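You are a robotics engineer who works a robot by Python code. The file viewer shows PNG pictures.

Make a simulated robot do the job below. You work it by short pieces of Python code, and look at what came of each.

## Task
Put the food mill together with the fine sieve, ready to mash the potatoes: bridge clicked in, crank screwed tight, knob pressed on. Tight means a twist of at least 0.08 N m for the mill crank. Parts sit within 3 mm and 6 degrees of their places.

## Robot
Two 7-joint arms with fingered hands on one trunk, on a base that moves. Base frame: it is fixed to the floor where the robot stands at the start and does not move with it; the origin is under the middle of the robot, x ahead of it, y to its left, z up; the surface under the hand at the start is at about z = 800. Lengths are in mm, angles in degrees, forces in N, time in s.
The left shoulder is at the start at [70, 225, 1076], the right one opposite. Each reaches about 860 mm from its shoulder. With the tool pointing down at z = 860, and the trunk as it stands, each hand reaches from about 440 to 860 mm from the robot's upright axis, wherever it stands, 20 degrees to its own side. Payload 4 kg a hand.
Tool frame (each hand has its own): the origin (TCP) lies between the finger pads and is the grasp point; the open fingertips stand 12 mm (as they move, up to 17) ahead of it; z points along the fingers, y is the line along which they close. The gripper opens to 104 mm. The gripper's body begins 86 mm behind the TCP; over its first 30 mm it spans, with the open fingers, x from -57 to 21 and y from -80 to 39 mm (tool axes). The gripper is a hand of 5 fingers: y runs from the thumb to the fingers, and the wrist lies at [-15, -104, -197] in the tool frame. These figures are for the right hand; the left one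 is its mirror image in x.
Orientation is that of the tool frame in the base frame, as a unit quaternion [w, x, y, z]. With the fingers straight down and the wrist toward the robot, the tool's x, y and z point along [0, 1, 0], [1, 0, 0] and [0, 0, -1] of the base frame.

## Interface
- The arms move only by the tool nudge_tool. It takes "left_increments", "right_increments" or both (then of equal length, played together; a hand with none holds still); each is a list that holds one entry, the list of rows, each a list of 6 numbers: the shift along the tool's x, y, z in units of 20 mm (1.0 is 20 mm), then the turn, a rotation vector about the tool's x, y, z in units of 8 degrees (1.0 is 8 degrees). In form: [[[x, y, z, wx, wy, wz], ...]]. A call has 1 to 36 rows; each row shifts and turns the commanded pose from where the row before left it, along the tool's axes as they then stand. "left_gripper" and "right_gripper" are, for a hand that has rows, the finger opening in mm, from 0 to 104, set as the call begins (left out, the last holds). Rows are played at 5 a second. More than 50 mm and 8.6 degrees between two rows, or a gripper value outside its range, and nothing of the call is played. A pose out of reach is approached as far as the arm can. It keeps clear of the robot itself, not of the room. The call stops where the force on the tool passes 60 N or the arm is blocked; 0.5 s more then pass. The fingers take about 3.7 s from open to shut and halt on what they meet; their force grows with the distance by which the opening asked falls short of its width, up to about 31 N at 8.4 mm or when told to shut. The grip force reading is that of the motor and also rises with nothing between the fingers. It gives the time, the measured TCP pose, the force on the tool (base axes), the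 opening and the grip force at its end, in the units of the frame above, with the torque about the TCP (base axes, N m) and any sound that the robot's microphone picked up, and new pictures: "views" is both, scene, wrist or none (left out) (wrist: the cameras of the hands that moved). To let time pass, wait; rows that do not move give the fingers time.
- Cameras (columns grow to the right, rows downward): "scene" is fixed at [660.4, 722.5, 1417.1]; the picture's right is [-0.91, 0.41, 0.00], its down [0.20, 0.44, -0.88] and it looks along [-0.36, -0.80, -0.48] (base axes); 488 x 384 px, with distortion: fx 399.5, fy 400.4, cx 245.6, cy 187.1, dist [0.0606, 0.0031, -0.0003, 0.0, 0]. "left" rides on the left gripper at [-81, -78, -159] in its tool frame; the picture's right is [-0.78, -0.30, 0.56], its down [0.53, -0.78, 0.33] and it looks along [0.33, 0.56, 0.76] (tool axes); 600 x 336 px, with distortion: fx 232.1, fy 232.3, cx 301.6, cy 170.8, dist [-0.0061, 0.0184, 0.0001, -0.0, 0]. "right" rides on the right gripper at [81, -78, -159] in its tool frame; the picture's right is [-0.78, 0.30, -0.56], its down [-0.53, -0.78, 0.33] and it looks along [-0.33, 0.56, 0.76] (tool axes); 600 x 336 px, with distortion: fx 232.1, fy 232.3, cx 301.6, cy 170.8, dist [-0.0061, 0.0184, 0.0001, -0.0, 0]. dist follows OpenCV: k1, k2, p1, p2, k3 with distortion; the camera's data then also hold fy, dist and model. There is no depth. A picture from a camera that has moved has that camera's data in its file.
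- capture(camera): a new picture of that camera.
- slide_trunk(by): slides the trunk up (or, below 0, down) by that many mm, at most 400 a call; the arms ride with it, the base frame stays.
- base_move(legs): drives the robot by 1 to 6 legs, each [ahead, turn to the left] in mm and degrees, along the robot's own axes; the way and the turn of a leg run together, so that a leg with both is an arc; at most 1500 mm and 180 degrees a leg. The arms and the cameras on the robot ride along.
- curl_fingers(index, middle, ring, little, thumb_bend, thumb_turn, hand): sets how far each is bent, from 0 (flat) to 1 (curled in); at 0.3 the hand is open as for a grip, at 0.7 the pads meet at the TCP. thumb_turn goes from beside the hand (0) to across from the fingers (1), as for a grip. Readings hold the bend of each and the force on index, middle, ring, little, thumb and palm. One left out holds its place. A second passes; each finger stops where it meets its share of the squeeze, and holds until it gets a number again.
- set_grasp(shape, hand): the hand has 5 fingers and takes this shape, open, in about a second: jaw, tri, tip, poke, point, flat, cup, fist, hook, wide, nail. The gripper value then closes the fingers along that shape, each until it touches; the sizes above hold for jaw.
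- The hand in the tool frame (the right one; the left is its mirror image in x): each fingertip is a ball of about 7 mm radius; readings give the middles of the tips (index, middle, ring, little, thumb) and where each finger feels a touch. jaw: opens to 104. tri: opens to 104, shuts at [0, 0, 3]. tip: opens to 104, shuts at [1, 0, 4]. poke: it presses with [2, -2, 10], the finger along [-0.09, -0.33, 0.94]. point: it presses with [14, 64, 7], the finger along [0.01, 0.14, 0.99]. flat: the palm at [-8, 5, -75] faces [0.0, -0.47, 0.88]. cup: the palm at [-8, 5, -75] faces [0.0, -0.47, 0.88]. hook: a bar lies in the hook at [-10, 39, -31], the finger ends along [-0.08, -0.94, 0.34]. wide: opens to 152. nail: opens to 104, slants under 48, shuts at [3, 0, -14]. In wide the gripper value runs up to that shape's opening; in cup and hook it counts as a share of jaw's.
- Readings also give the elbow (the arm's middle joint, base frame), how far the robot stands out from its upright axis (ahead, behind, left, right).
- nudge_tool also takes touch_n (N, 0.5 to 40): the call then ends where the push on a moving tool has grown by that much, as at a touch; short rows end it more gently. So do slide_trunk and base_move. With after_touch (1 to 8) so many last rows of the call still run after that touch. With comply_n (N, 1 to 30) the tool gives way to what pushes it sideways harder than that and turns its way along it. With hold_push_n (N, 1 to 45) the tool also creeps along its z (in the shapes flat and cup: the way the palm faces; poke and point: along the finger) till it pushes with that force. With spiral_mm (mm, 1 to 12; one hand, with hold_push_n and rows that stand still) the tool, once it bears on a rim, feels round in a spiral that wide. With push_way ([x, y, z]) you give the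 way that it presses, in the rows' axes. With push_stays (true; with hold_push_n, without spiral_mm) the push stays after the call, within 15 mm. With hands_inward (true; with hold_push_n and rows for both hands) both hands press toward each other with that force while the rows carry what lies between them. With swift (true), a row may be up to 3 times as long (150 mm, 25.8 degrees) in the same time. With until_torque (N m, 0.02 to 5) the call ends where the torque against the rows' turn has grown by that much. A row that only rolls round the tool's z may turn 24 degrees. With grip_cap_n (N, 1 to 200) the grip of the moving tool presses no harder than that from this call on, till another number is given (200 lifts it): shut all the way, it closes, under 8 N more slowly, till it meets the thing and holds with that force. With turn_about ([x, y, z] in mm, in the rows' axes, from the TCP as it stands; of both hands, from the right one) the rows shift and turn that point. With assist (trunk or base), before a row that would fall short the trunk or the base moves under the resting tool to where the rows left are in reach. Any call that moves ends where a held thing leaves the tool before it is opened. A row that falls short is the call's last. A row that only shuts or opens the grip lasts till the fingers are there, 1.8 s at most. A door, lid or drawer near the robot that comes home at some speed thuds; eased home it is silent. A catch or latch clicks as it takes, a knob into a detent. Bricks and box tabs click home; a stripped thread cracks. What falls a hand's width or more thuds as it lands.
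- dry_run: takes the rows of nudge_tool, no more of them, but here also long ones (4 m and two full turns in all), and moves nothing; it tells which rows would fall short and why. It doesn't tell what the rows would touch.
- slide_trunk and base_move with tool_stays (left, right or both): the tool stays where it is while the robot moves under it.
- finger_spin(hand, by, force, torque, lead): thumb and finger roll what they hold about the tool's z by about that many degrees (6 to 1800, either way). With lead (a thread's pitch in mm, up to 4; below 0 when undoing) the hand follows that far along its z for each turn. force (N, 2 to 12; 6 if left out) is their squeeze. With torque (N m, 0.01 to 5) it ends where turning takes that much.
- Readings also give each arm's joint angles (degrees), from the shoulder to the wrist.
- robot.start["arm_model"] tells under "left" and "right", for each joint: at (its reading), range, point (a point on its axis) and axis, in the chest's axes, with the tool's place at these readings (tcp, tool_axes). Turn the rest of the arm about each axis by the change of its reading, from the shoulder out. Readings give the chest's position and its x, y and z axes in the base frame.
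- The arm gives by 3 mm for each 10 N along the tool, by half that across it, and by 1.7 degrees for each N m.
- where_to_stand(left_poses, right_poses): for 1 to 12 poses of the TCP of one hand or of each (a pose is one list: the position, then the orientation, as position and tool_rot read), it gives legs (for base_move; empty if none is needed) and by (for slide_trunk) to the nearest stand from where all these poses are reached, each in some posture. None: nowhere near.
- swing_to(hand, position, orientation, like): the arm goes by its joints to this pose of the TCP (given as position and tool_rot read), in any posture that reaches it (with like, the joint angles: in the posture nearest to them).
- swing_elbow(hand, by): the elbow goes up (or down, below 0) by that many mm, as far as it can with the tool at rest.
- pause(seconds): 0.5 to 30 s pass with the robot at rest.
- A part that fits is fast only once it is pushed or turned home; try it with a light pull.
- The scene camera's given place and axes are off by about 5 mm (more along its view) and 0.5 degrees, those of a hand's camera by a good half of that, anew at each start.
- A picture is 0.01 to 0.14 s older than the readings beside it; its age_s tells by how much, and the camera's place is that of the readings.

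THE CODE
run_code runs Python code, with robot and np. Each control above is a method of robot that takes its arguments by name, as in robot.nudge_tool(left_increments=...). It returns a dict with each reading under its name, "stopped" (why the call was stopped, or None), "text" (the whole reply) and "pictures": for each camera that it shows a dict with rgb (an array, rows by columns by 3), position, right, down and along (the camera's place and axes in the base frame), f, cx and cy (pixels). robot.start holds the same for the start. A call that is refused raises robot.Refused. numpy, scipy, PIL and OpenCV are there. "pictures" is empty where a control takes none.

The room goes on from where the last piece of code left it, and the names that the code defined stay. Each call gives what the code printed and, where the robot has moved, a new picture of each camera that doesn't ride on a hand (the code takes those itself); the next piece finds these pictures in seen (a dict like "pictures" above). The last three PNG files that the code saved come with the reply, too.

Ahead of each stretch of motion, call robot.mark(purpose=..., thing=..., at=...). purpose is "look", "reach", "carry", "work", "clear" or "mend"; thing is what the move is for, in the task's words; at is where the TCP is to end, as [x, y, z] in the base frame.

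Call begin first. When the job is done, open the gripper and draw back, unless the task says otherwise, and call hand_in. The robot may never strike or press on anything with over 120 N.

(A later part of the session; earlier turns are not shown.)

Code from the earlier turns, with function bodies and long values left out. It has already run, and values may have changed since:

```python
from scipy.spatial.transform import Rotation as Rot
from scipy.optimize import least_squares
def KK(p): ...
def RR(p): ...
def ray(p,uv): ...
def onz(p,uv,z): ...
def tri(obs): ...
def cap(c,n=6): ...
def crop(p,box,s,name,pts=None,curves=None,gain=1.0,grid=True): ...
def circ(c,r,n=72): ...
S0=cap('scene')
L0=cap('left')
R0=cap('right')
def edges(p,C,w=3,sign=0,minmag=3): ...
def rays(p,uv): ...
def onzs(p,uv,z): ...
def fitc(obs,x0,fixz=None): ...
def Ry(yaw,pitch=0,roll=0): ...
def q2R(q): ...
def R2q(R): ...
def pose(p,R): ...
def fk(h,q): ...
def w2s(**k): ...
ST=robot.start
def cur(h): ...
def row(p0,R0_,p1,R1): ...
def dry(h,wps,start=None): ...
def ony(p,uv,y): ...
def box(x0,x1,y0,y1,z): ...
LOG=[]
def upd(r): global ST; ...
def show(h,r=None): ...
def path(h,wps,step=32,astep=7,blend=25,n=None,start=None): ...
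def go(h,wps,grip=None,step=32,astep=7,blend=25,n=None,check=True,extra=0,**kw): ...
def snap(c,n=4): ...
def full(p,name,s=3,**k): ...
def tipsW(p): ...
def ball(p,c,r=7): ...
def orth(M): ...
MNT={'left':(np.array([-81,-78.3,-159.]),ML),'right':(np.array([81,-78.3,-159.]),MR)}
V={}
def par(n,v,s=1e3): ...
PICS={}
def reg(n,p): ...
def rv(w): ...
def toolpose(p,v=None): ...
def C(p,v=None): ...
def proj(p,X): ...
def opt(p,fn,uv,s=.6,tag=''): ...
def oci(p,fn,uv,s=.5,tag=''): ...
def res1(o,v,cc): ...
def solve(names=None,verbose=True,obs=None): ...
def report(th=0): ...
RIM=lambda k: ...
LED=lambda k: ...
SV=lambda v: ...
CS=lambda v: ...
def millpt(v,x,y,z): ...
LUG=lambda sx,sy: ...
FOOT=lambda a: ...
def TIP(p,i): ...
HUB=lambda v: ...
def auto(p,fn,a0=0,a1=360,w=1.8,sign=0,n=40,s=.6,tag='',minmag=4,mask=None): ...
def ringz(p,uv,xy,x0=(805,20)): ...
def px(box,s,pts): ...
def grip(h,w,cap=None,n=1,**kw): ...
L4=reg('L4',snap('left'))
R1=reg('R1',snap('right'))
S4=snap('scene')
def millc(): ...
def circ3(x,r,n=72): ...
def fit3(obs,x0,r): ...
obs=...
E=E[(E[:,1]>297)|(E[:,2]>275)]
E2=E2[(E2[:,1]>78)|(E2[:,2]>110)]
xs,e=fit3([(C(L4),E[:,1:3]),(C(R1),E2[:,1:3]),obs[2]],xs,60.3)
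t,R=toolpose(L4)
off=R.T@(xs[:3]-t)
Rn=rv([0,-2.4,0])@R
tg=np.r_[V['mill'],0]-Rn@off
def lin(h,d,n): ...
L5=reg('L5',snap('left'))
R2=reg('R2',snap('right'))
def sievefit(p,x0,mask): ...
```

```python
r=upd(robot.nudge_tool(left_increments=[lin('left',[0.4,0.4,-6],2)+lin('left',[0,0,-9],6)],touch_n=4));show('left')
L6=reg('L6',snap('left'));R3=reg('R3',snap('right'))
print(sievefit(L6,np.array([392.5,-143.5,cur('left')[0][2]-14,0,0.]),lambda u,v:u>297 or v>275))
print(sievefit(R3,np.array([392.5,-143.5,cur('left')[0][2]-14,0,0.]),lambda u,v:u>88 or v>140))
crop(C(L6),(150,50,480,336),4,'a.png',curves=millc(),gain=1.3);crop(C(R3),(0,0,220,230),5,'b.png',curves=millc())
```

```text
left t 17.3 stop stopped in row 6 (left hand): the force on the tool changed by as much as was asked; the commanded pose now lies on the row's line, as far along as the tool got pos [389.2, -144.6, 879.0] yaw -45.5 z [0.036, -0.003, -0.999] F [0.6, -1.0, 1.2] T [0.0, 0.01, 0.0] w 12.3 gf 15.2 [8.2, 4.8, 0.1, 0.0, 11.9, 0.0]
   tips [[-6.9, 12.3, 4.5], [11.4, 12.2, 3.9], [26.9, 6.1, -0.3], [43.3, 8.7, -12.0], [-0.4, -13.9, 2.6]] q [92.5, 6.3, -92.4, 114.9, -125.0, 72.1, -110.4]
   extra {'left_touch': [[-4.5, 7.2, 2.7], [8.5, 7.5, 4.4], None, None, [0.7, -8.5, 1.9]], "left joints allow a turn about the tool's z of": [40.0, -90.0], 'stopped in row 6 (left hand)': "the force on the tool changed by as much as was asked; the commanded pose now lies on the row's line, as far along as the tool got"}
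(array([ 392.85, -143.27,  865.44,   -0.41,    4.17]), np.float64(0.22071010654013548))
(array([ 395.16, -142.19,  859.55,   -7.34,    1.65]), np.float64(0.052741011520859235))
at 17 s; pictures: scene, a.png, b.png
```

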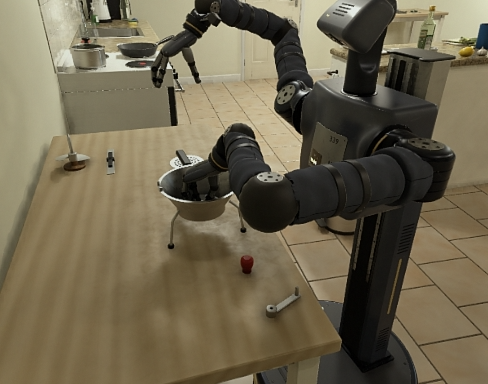

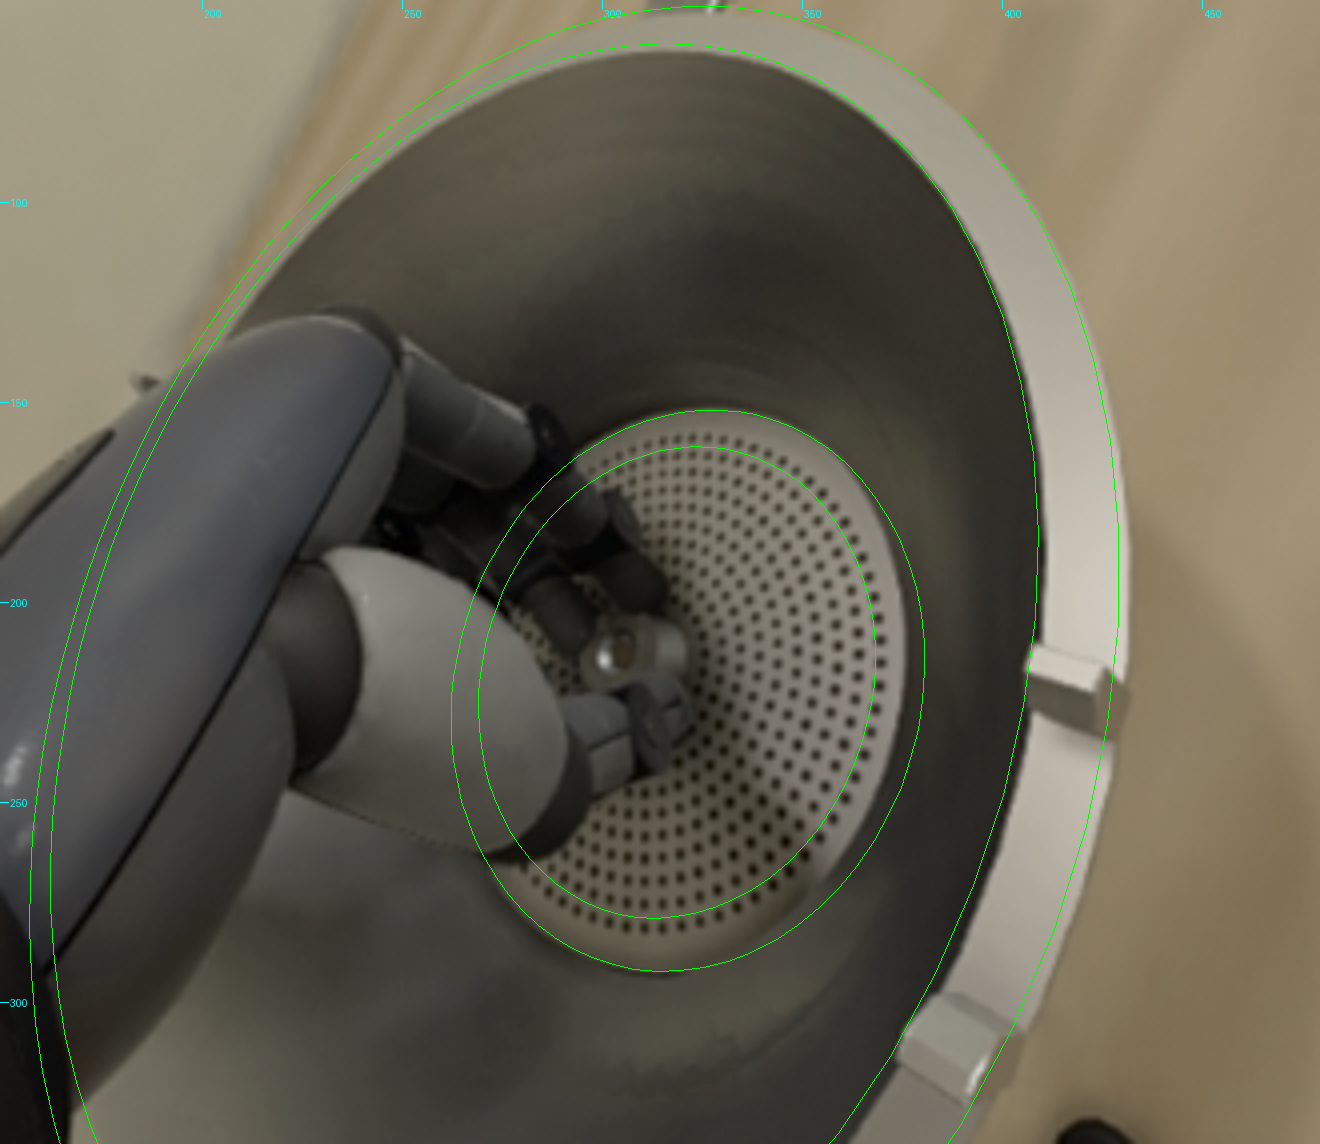

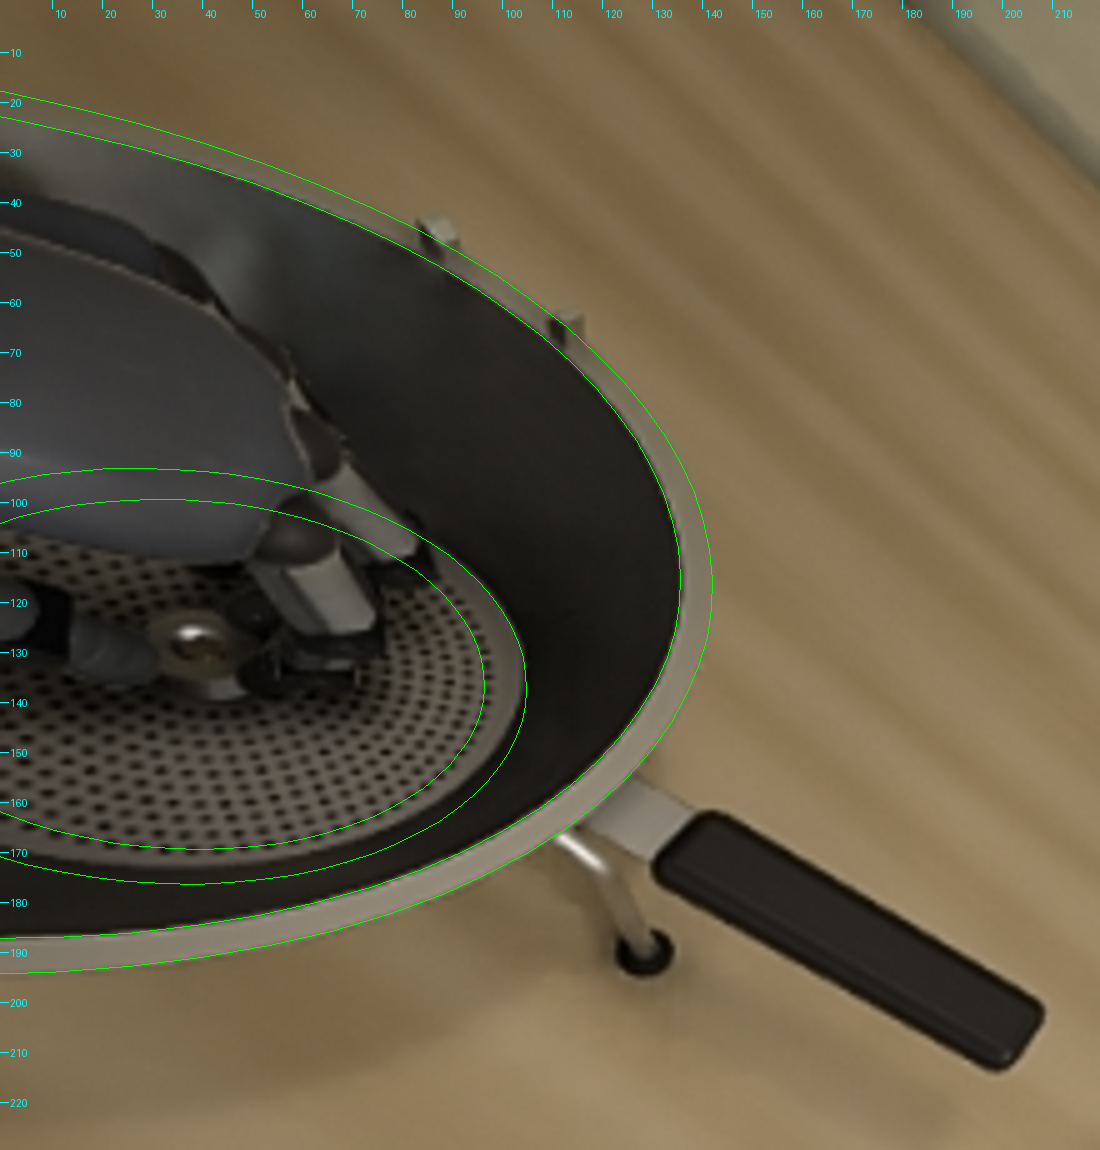

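```python
r=upd(robot.nudge_tool(left_increments=[lin('left',[0,0,-3],3)],touch_n=5));show('left')
robot.mark(purpose='clear',thing='fine sieve',at=[389,-140,975])
grip('left',32)
L7=reg('L7',snap('left'))
p,R=cur('left')
go('left',[(p+[0,0,50],R),((389,-138,975),Ry(-47))],step=32)
L8=reg('L8',snap('left'));R4=reg('R4',snap('right'))
def go2(wl,wr,gl=None,gr=None,step=32,astep=7,blend=40,**kw):
    n=max(len(path('left',wl,step,astep,blend)),len(path('right',wr,step,astep,blend)))
    a=dict(left_increments=[path('left',wl,step,astep,blend,n)],right_increments=[path('right',wr,step,astep,blend,n)])
    t=robot.dry_run(**a)['text']
    if not t.startswith('every row'): raise RuntimeError(t)
    if gl is not None:a['left_gripper']=gl
    if gr is not None:a['right_gripper']=gr
    r=upd(robot.nudge_tool(**a,**kw));show('left');show('right');return r
hb=[circ((*V['mill'],875),10),circ((*V['mill'],863.5),52.9)]
crop(C(L8),(270,110,470,320),5,'a.png',curves=millc()[:2]+hb,gain=1.3);crop(C(R4),(0,0,220,230),5,'b.png',curves=millc()[:2]+hb,gain=1.3)
# predicted views
def fake(h,p,R): 
    q=dict(L0 if h=='left' else R0);q['name']='?';q['tcp']=np.array(p,float);q['R']=R;return C(q)
print(proj(fake('left',(378,70,1000),Ry(-55)),[[393,-143,875],[393,-143,980],[358,62,820],[364,203,815],[292,182,815]]))
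print(proj(fake('right',(620,-630,990),Ry(-70,0,20)),[[677,-666,810],[677,-666,925],[566,-677,810],[578,-570,802],[550,-785,802]]))
```

```text
left t 18.8 stop stopped in row 3 (left hand): the force on the tool changed by as much as was asked; the commanded pose now lies on the row's line, as far along as the tool got pos [389.5, -144.2, 879.2] yaw -45.5 z [0.036, -0.003, -0.999] F [-0.4, -1.0, 0.7] T [-0.01, -0.01, -0.01] w 12.0 gf 13.2 [8.9, 5.8, 0.0, 0.0, 11.2, 0.1]
   tips [[-5.1, 11.8, 4.3], [11.4, 12.2, 3.9], [26.9, 6.1, -0.3], [43.3, 8.7, -12.0], [-0.4, -13.9, 2.6]] q [92.6, 6.4, -92.4, 114.9, -124.9, 72.0, -110.5]
   extra {'left_touch': [[-3.5, 7.7, 4.3], [8.5, 8.7, 4.7], None, None, [-0.1, -9.7, 3.3]], "left joints allow a turn about the tool's z of": [40.0, -90.0], 'stopped in row 3 (left hand)': "the force on the tool changed by as much as was asked; the commanded pose now lies on the row's line, as far along as the tool got"}
left t 20.3 stop None pos [391.5, -145.3, 879.4] yaw -45.5 z [0.036, -0.003, -0.999] F [0.2, 0.9, 1.7] T [0.05, 0.02, -0.03] w 34.1 gf 0.0 [0.0, 0.0, 0.0, 0.0, 2.1, 0.0]
   tips [[-6.2, 22.7, 3.1], [10.9, 22.7, 3.7], [27.9, 22.7, -0.3], [42.8, 25.5, -12.4], [0.0, -26.6, 3.1]] q [92.6, 6.4, -92.4, 114.8, -124.9, 72.0, -110.6]
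   extra {'left_mean force': [0.04, -0.34, 0.86], 'left_touch': [None, None, None, None, [-3.8, -30.7, 12.4]], 'right_mean force': [0.17, -0.01, -0.02], "left joints allow a turn about the tool's z of": [40.0, -90.0]}
left t 21.9 stop None pos [386.7, -137.5, 973.4] yaw -46.7 z [0.005, -0.002, -1.0] F [-0.9, 0.2, 0.2] T [-0.01, 0.01, 0.02] w 32.0 gf 0.1 [0.0, 0.0, 0.0, 0.0, 0.0, 0.0]
   tips [[-6.2, 22.7, 3.1], [10.9, 22.7, 3.7], [27.9, 22.7, -0.3], [42.8, 25.5, -12.4], [-1.2, -24.9, 2.6]] q [101.1, 8.1, -82.0, 112.8, -108.6, 75.9, -117.8]
   extra {"left joints allow a turn about the tool's z of": [40.0, -90.0]}
[[370.22  87.08]
 [340.49  32.55]
 [389.   232.89]
 [373.17 347.64]
 [442.2  357.81]]
[[256.08 212.24]
 [265.52 178.24]
 [313.61 254.35]
 [259.66 312.87]
 [352.49 214.37]]
at 22 s; pictures: scene, a.png, b.png
```

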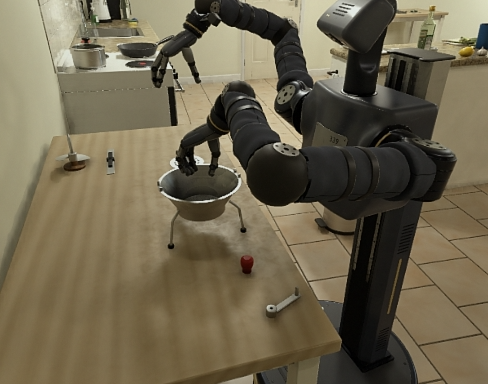

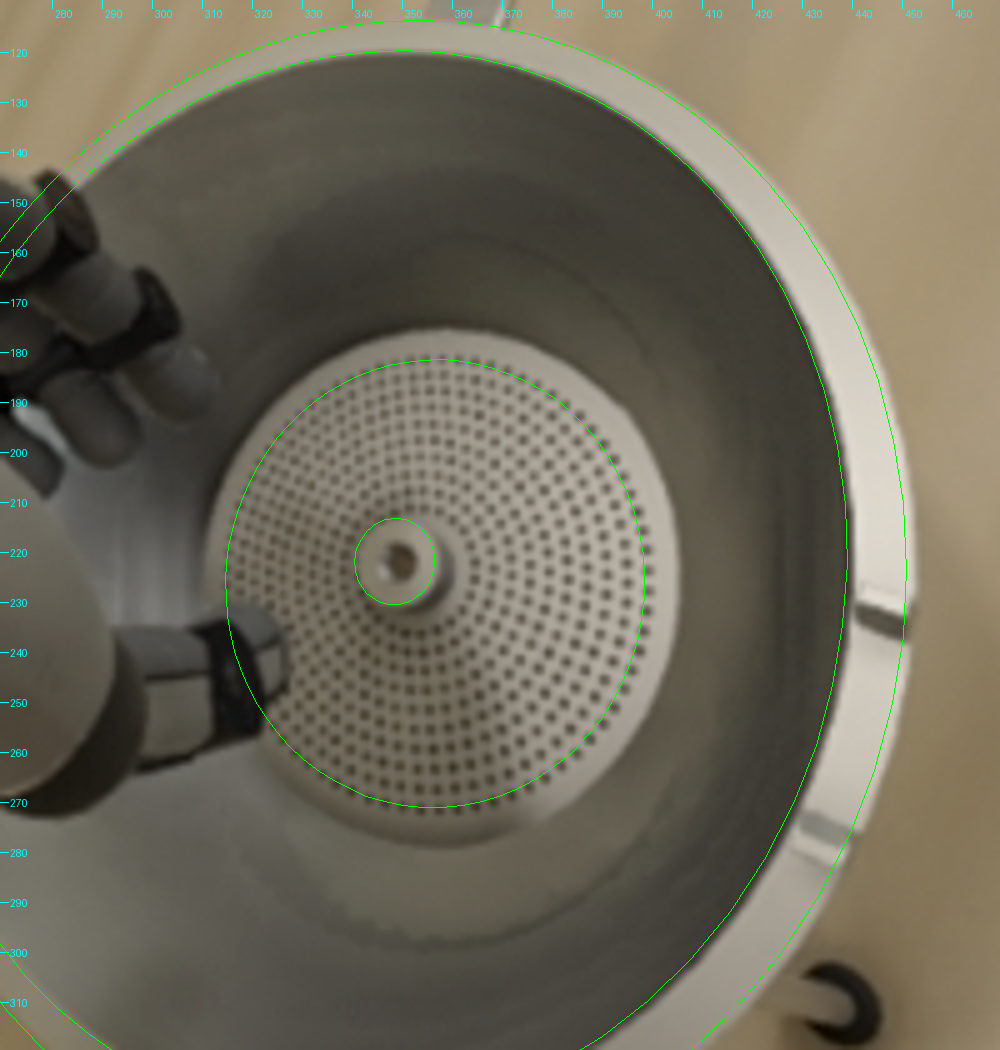

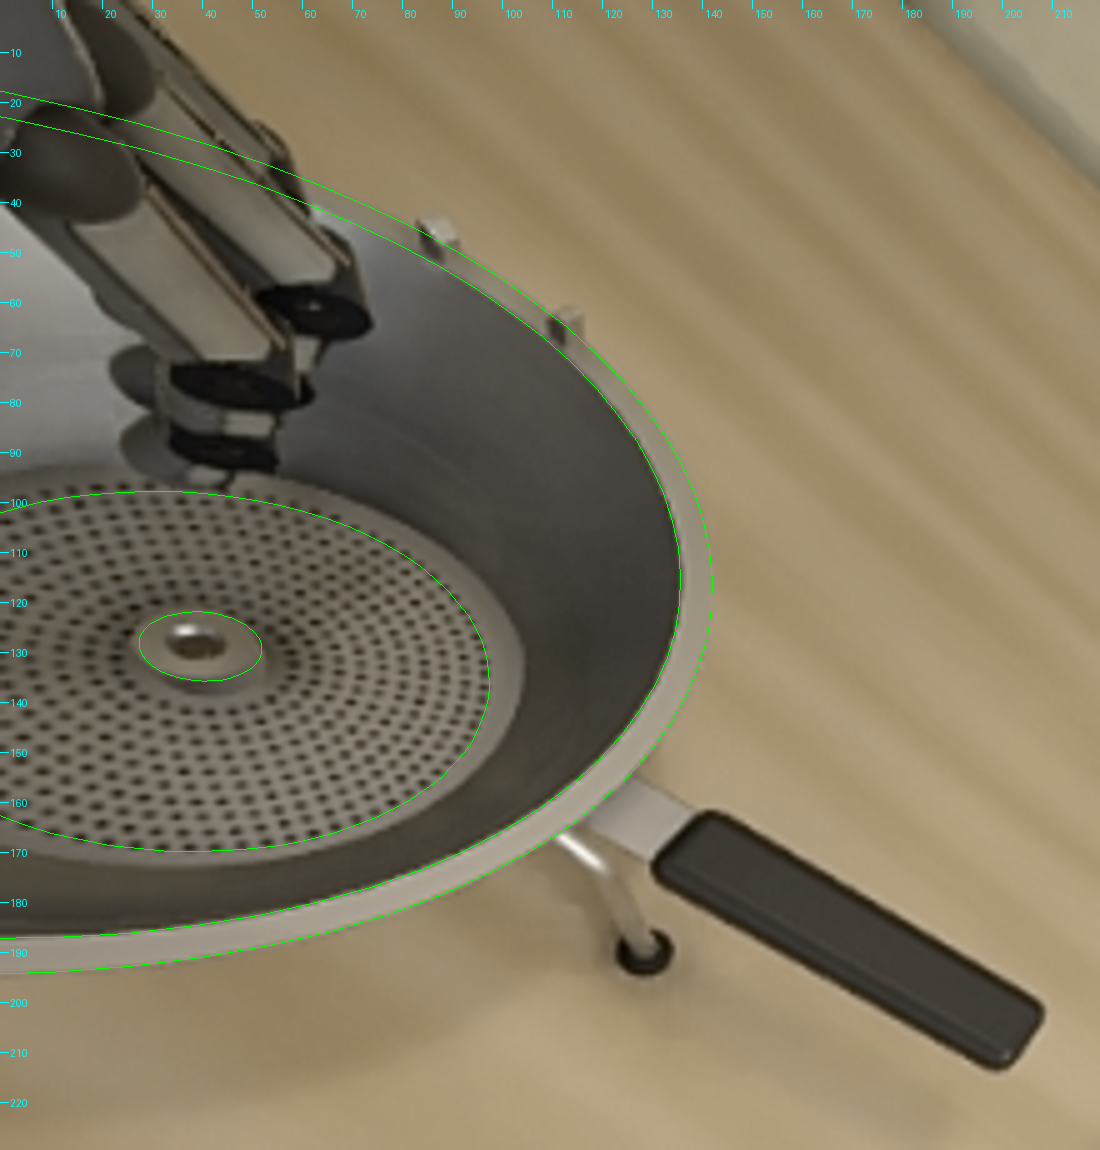

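```python
def fkw(h,r):
    t,R,_=fk(h,r[h+'_joint angles']);A=np.array(r['chest axes']).T
    return A@t+r['chest position'],orth(A@R)
for h in ('left','right'):
    D=[]
    for r in [robot.start]+LOG:
        t,R=fkw(h,r);D.append(np.r_[np.array(r[h+'_position'])-t,np.degrees(Rot.from_matrix(q2R(r[h+'_tool_rot'])@R.T).as_rotvec()),t,r['chest position']])
    print(np.array(D))
for n,p in PICS.items():
    if p['cam']=='scene':continue
    o,M=MNT[p['cam']];R=orth(RR(p).T@M);print(n,p['position']-p['R']@o-p['tcp'],np.degrees(Rot.from_matrix(R@p['R'].T).as_rotvec()))
```

```text
[[   0.29    0.78   -0.44   -0.02    0.     -0.05  555.51  -63.68 1182.64    0.3    -0.2  1076.9 ]
 [  -0.13    0.11   -0.81    0.16    0.      0.1   553.73  117.59  870.71    0.3     0.   1076.9 ]
 [   0.12   -0.43   -0.2     0.04   -0.1     0.02  551.08  123.93  821.2     0.4    -0.1  1076.9 ]
 [   0.13    0.32   -1.96    0.03   -0.03    0.13  551.87  123.88  816.66    0.4    -0.1  1076.9 ]
 [   0.43    0.44   -1.21    0.04   -0.17    0.18  551.77  123.66  816.01    0.4    -0.1  1076.9 ]
 [  -0.14   -0.64    0.01    0.     -0.12   -0.1   391.04 -142.66  963.19    0.4    -0.3  1076.6 ]
 [  -0.95   -0.43   -0.89   -0.09    0.15    0.04  390.25 -145.57  903.69    0.4    -0.3  1076.6 ]
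 [  -0.34   -1.03    0.59    0.05   -0.05    0.    389.94 -144.27  886.31    0.3    -0.1  1076.6 ]
 [  -0.96   -0.09   -1.05    0.15   -0.07   -0.06  390.16 -144.51  880.05    0.3    -0.2  1076.6 ]
 [  -1.1    -0.07   -1.38    0.16   -0.04   -0.03  390.6  -144.13  880.58    0.2    -0.2  1076.6 ]
 [   0.18   -1.22   -1.28    0.11    0.01   -0.05  391.32 -144.08  880.68    0.2    -0.2  1076.7 ]
 [  -1.28   -1.04   -0.91   -0.12   -0.1    -0.1   387.98 -136.46  974.31    0.3    -0.2  1076.6 ]]
[[  -0.06   -0.11   -0.53    0.05    0.06   -0.18  358.16 -413.99 1123.93    0.3    -0.2  1076.9 ]
 [  -0.01   -0.35    0.08   -0.05   -0.02   -0.21  358.31 -413.75 1123.22    0.3     0.   1076.9 ]
 [  -0.12   -0.35    0.05   -0.06   -0.02   -0.21  358.42 -413.85 1123.15    0.4    -0.1  1076.9 ]
 [  -0.11   -0.35    0.02   -0.06   -0.02   -0.21  358.41 -413.85 1123.18    0.4    -0.1  1076.9 ]
 [  -0.02   -0.35    0.05   -0.06   -0.02   -0.21  358.42 -413.85 1123.15    0.4    -0.1  1076.9 ]
 [  -0.26    0.14   -0.38    0.      0.01   -0.11  358.56 -414.54 1123.48    0.4    -0.3  1076.6 ]
 [  -0.38   -0.13   -0.13   -0.07    0.01   -0.17  358.78 -414.27 1123.23    0.4    -0.3  1076.6 ]
 [  -0.47   -0.24   -0.15   -0.06    0.02   -0.17  358.67 -414.06 1123.35    0.3    -0.1  1076.6 ]
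 [  -0.47   -0.14   -0.15   -0.06    0.02   -0.17  358.67 -414.16 1123.35    0.3    -0.2  1076.6 ]
 [  -0.47   -0.14   -0.08   -0.06    0.02   -0.17  358.57 -414.16 1123.38    0.2    -0.2  1076.6 ]
 [  -0.25    0.13   -0.39    0.01    0.02   -0.11  358.35 -414.43 1123.69    0.2    -0.2  1076.7 ]
 [  -0.47   -0.14   -0.1    -0.07    0.02   -0.17  358.67 -414.16 1123.3     0.3    -0.2  1076.6 ]]
L0 [-0.19 -2.01 -0.2 ] [0.08 0.11 0.15]
L1 [ 0.17  0.94 -0.57] [-0.11 -0.03 -0.02]
R0 [-0.83 -0.32  1.  ] [-0.02 -0.05  0.13]
L2 [-0.7   0.51  0.68] [-0.12  0.   -0.02]
L3 [-0.46  0.43  0.84] [-0.13  0.13 -0.04]
L4 [-0.42  0.24  0.07] [-0.    0.19 -0.03]
R1 [-0.83 -0.32  1.1 ] [-0.02 -0.04  0.12]
L5 [-0.55  0.03 -0.88] [-0.04  0.01  0.1 ]
R2 [-0.83 -0.32  1.1 ] [-0.01 -0.05  0.13]
L6 [ 0.65 -0.77  0.92] [-0.04  0.1   0.08]
R3 [-0.83 -0.32  1.  ] [-0.01 -0.05  0.14]
L7 [-1.45  0.23 -0.58] [-0.07  0.02  0.1 ]
L8 [ 0.97 -0.32  1.09] [ 0.1   0.12 -0.  ]
R4 [-0.83 -0.42  1.  ] [-0.01 -0.04  0.13]
at 22 s; pictures: none, as the robot has not moved
```

```python
def cur(h):
    t,R=fkw(h,ST);t0=np.array(ST[h+'_position'],float);R0_=q2R(ST[h+'_tool_rot'])
    if np.linalg.norm(t-t0)>3: print('fk differs',t-t0);return t0,R0_
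    return (t+t0)/2,orth(R+R0_)
def snap(c,n=4):
    p=cap(c,n);p['cam']=c
    if c!='scene':
        t,R=cur(c);o,M=MNT[c];R2=orth(RR(p).T@M);R=orth(2*R+R2)
        p['tcp']=(2*t+p['position']-R2@o)/3;p['R']=R;p['tips']=np.array(ST[c+'_fingertips'])
    return p
# refine older poses the same way
for n,i in dict(L0=-1,L1=0,L2=2,L3=3,L4=4,L5=6,L6=7,L7=9,L8=10,R0=-1,R1=4,R2=6,R3=7,R4=10).items():
    p=PICS[n];r=robot.start if i<0 else LOG[i];h=p['cam'];o,M=MNT[h];R2_=orth(RR(p).T@M);t,R=fkw(h,r)
    p['tcp']=(t+np.array(r[h+'_position'])+p['position']-R2_@o)/3;p['R']=orth(R+R2_+q2R(r[h+'_tool_rot']))
robot.mark(purpose='reach',thing='mill paddle',at=[677,-666,905])
go2([((385,-80,995),Ry(-49)),((378,70,1000),Ry(-55))],[((560,-590,1030),Ry(-55,0,16)),((640,-642,975),Ry(-70,0,20))],gr=44)
R5=reg('R5',snap('right'));L9=reg('L9',snap('left'))
full(C(R5),'a.png',gain=1.2);full(C(L9),'b.png',curves=millc()[:2],gain=1.2)
```

```text
left t 25.3 stop None pos [379.0, 69.4, 1000.3] yaw -55.1 z [-0.005, -0.004, -1.0] F [-1.1, 0.3, 0.0] T [-0.03, -0.01, 0.04] w 32.0 gf 0.0 [0.1, 0.0, 0.1, 0.1, 0.1, 0.0]
   tips [[-6.2, 22.7, 3.1], [10.9, 22.7, 3.7], [27.9, 22.7, -0.3], [42.8, 25.5, -12.4], [-1.2, -24.9, 2.6]] q [96.6, 48.8, -70.0, 132.5, -88.6, 73.2, -147.6]
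   extra {"left joints allow a turn about the tool's z of": [20.0, -350.0], "right joints allow a turn about the tool's z of": [40.0, -70.0]}
right t 25.3 stop None pos [639.4, -640.3, 973.5] yaw -69.6 z [0.32, 0.124, -0.939] F [-0.2, -0.2, 0.7] T [0.01, 0.02, 0.0] w 43.3 gf 0.1 [0.0, 0.0, 0.0, 0.1, 0.0, 0.0]
   tips [[5.5, 29.3, 4.1], [-11.3, 29.4, 3.6], [-27.4, 30.1, 0.3], [-43.0, 32.6, -12.0], [-1.4, -30.4, 3.4]] q [-45.1, 130.9, 12.4, 58.2, 107.8, -41.6, 75.2]
   extra {"left joints allow a turn about the tool's z of": [20.0, -350.0], "right joints allow a turn about the tool's z of": [40.0, -70.0]}
at 25 s; pictures: scene, a.png, b.png
```

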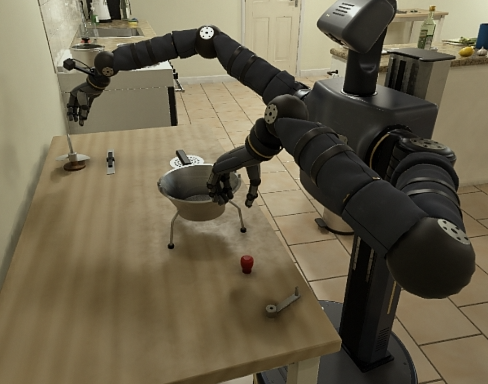

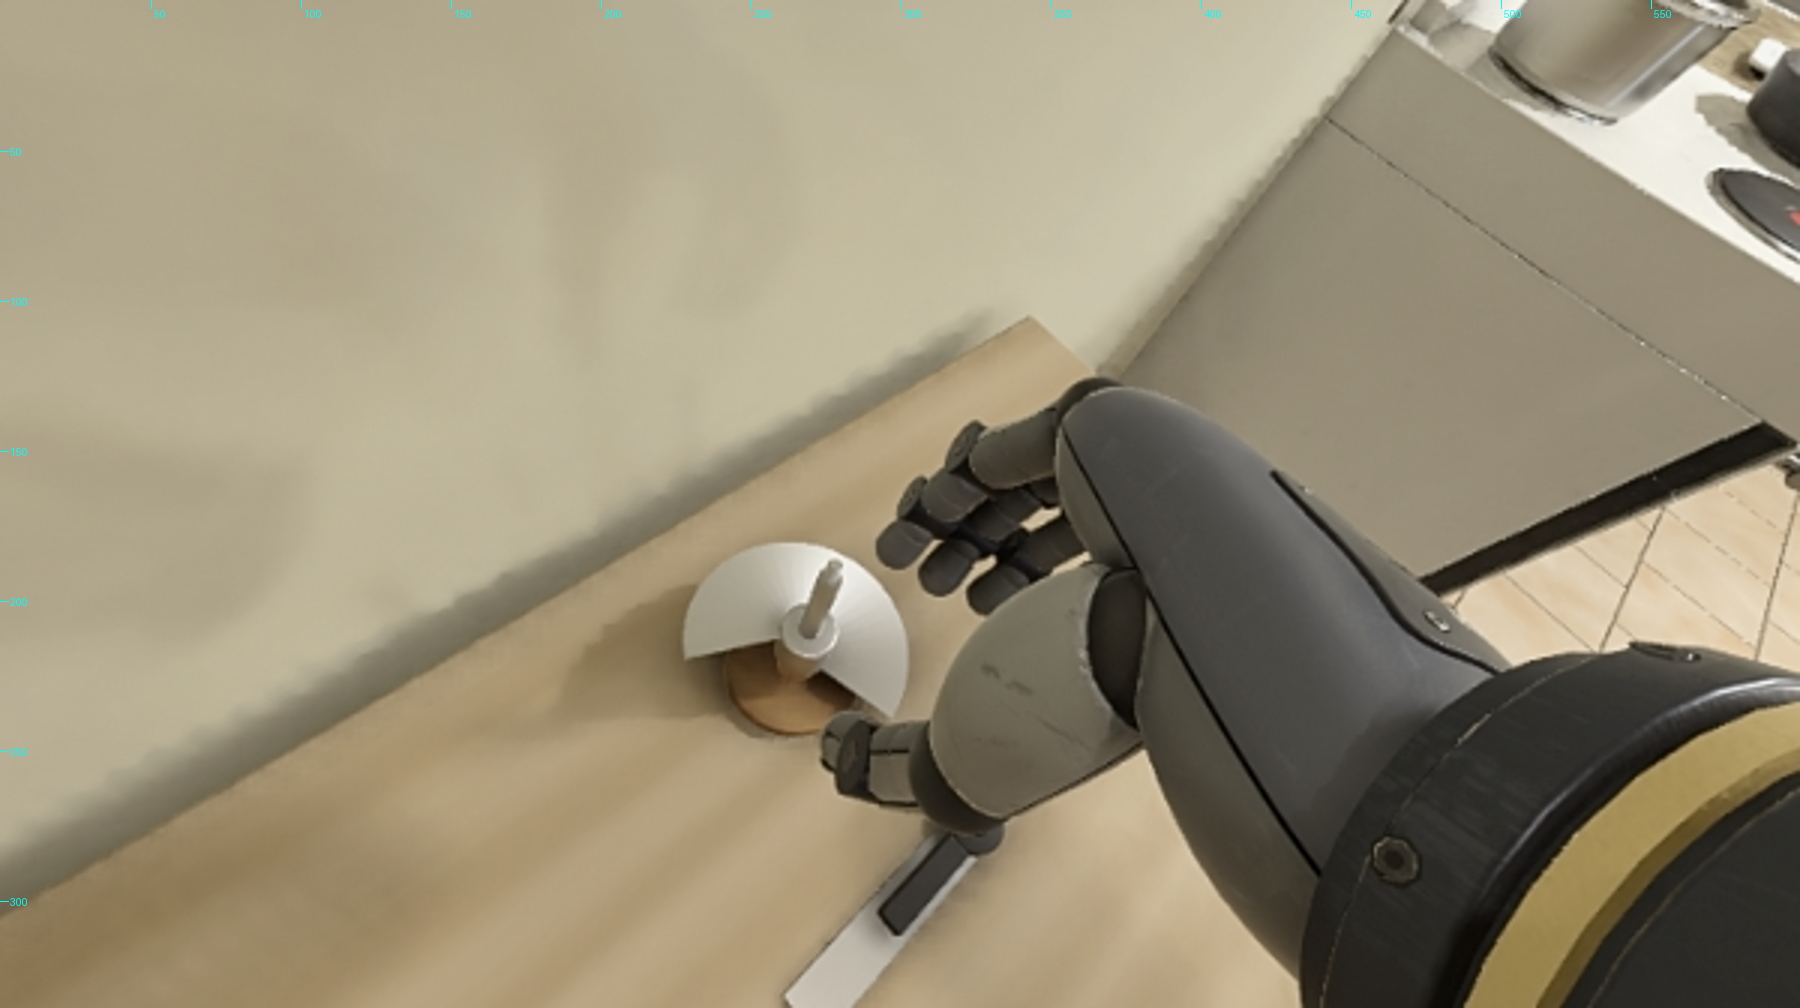

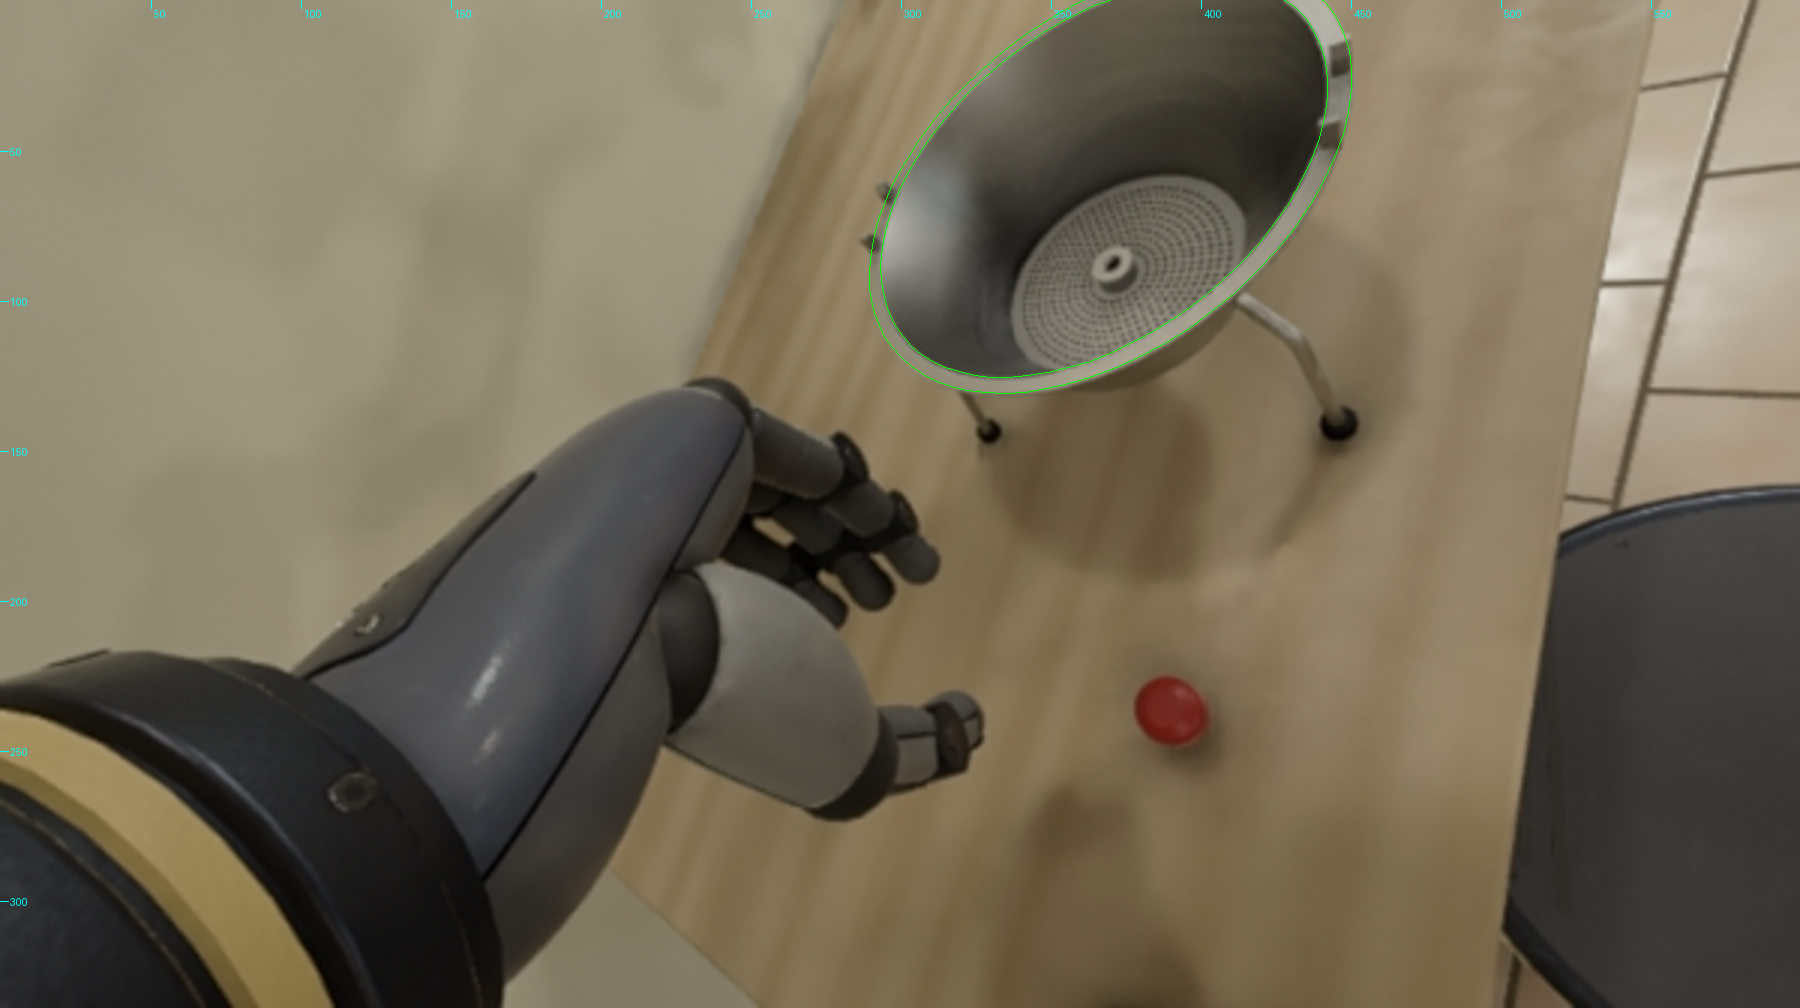

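```python
crop(C(R5),(220,170,310,255),13,'a.png');crop(C(R5),(250,260,345,336),12,'b.png')
S5=snap('scene');crop(C(S5),(50,85,110,180),12,'c.png',curves=[ball(C(S5),c) for c in tipsW(R5)],gain=1.2)
print(tri([(C(R5),(278,188)),(C(S0),(67.8,133.5))]))
print(tri([(C(R5),(270,210.5)),(C(S0),(72,152.8))]))
```

```text
(array([ 674.87, -672.42,  918.9 ]), [0.0943456974695371, 0.094345697469774])
(array([ 674.49, -672.84,  848.83]), [1.029190673161732, 1.0291906731616627])
at 25 s; pictures: a.png, b.png, c.png
```

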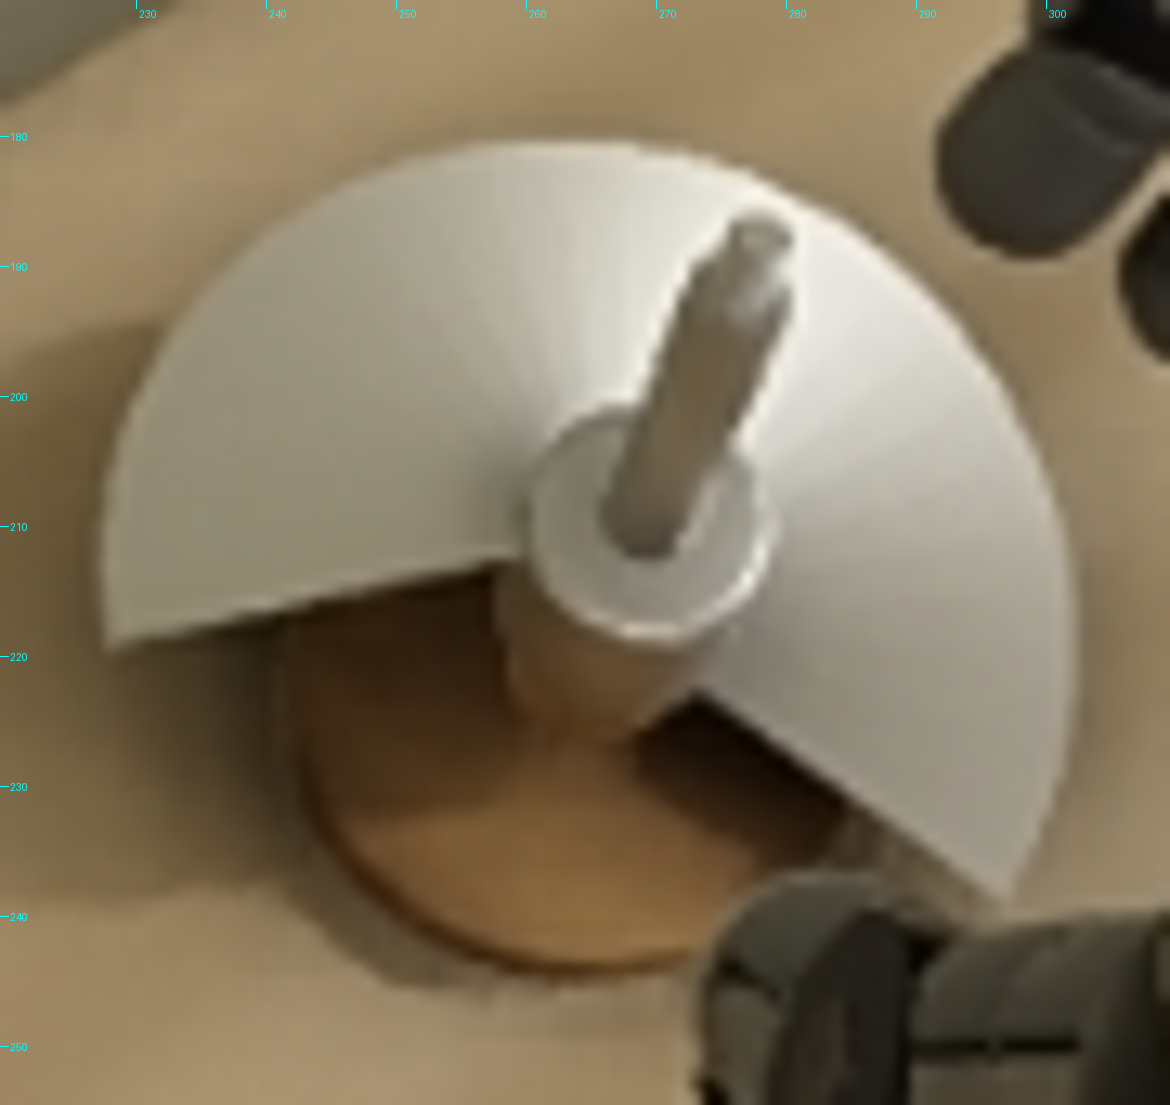

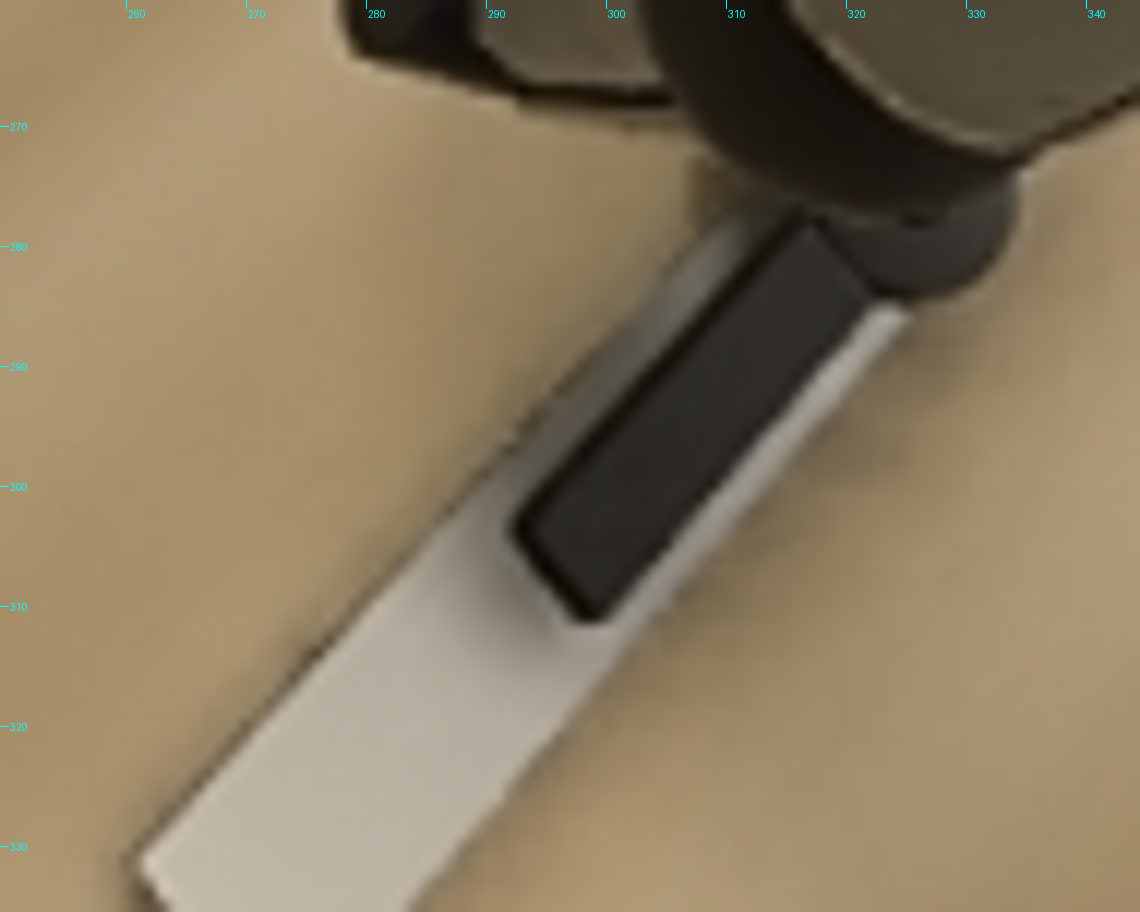

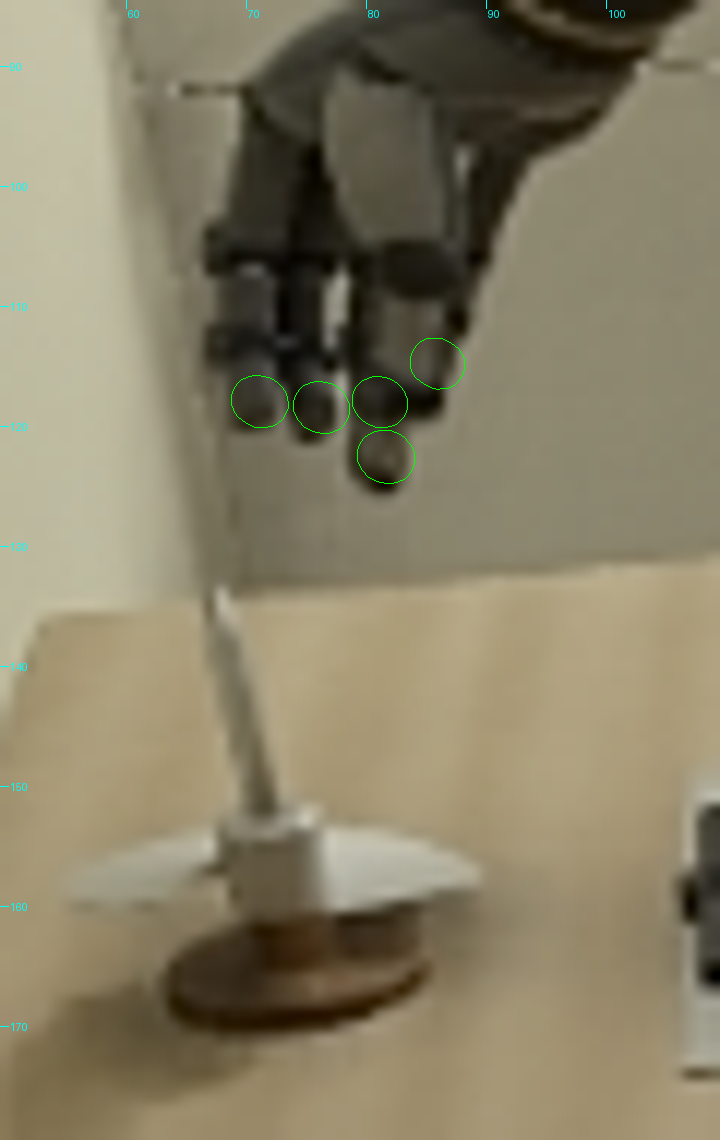

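```python
par('pad',[675,-672.5]);par('padz',[919,850,806]);par('padr',[13,36]);par('tc',[735,-1010,799])
PT=lambda k:(lambda v:np.r_[v['pad'],v['padz'][k]])
opt(R5,PT(0),(278,187.8),.5,'padtop');opt(S0,PT(0),(67.7,133.5),.7,'padtop');opt(R5,PT(1),(269.4,209.7),.5,'padhub');opt(S0,PT(1),(71.8,152.7),.7,'padhub')
oci(R5,lambda v:(np.r_[v['pad'],v['padz'][2]],v['padr'][1]),px((220,170),13,[(305,720),(345,830),(450,930),(570,962),(680,945)]),1,'stand')
opt(S5,TIP(R5,0),(70.5,118.2),.7,'tip');opt(S5,TIP(R5,1),(75.5,119),.7,'tip');opt(S5,TIP(R5,4),(81.2,122.8),.7,'tip')
for i,uv in enumerate([(299,181.7),(313.5,191)]): opt(R5,TIP(R5,i),uv,2,'tip')
opt(R5,lambda v:v['tc'],(342.7,105),.7,'tc');opt(S0,lambda v:v['tc'],(52.8,135.8),.7,'tc')
auto(L9,RIM(1),sign=1,tag='rimin',mask=lambda u,v:v>100 or (u>400 and v>55),n=50);auto(L8,RIM(1),sign=1,tag='rimin',mask=lambda u,v:u>295,n=50)
opt(L9,FOOT(30),(329.3,143.3),.7,'foot');opt(L9,FOOT(150),(446,140.7),.7,'foot')
par('sh',[393,-143.4,875]);SH=lambda v:v['sh']
opt(L9,SH,(370.3,87.3),.6,'sh');opt(L8,SH,(349,221.8),.6,'sh');opt(R4,SH,(38.3,127.7),.7,'sh')
solve(verbose=['m_left','m_right','m_scene','mill','rim','pad','padz','padr','tc','sh','yaw']);report(.75)
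q=C(R5)
for uv,z in [((227.7,219.3),835),((297,238.5),815)]:
    d=onz(q,uv,z)[:2]-V['pad'];print(d,np.linalg.norm(d),np.degrees(np.arctan2(d[1],d[0])))
r=upd(robot.set_grasp(shape='tip',hand='right'));show('right')
R6=snap('right');crop(C(R6),(200,110,420,336),5,'a.png',gain=1.2)
```

```text
m_left [ 0.13  1.11 -0.56  0.28  0.17  0.12] +- [0.74 0.68 0.76 0.1  0.09 0.1 ]
m_right [ 0.99  1.53 -1.34  0.01 -0.08  0.02] +- [0.97 0.94 1.21 0.15 0.15 0.13]
m_scene [ 1.12  0.58 -0.08 -0.01 -0.54  0.18] +- [1.76 1.66 2.18 0.09 0.1  0.1 ]
mill [ 392.8 -143.3] +- [0.57 0.59]
rim [939.33  97.72 104.82] +- [0.84 0.15 0.18]
yaw [-2.6] +- [0.16]
pad [ 674.62 -672.12] +- [0.97 1.49]
padz [920.06 850.95 796.24] +- [ 2.34  2.77 11.58]
padr [13.   32.68] +- [1000.      2.14]
tc [  732.23 -1001.48   800.74] +- [2.37 8.91 5.85]
sh [ 392.03 -142.96  877.88] +- [0.88 0.81 1.54]
L1 tip 2 [-0.02  1.19]
L0 rimout 1 [0.76]
R0 rimout 2 [0.86 0.67]
[33.59 43.03] 54.58640160255987 52.02650508929285
[-54.49  -8.69] 55.17606638359369 -170.93861816549907
right t 26.2 stop None pos [640.0, -640.5, 975.0] yaw -70.2 z [0.321, 0.118, -0.94] F [-0.3, -0.4, -0.2] T [-0.03, -0.04, 0.01] w 98.7 gf 0.0 [0.1, 0.1, 0.0, 0.1, 0.0, 0.0]
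   tips [[1.0, 58.5, 2.5], [-9.1, -4.2, -44.9], [-24.6, -7.1, -51.3], [-35.3, -8.0, -58.1], [-0.4, -58.6, 1.3]] q [-45.1, 131.2, 12.2, 58.1, 107.8, -41.8, 75.8]
at 26 s; pictures: scene, a.png
```

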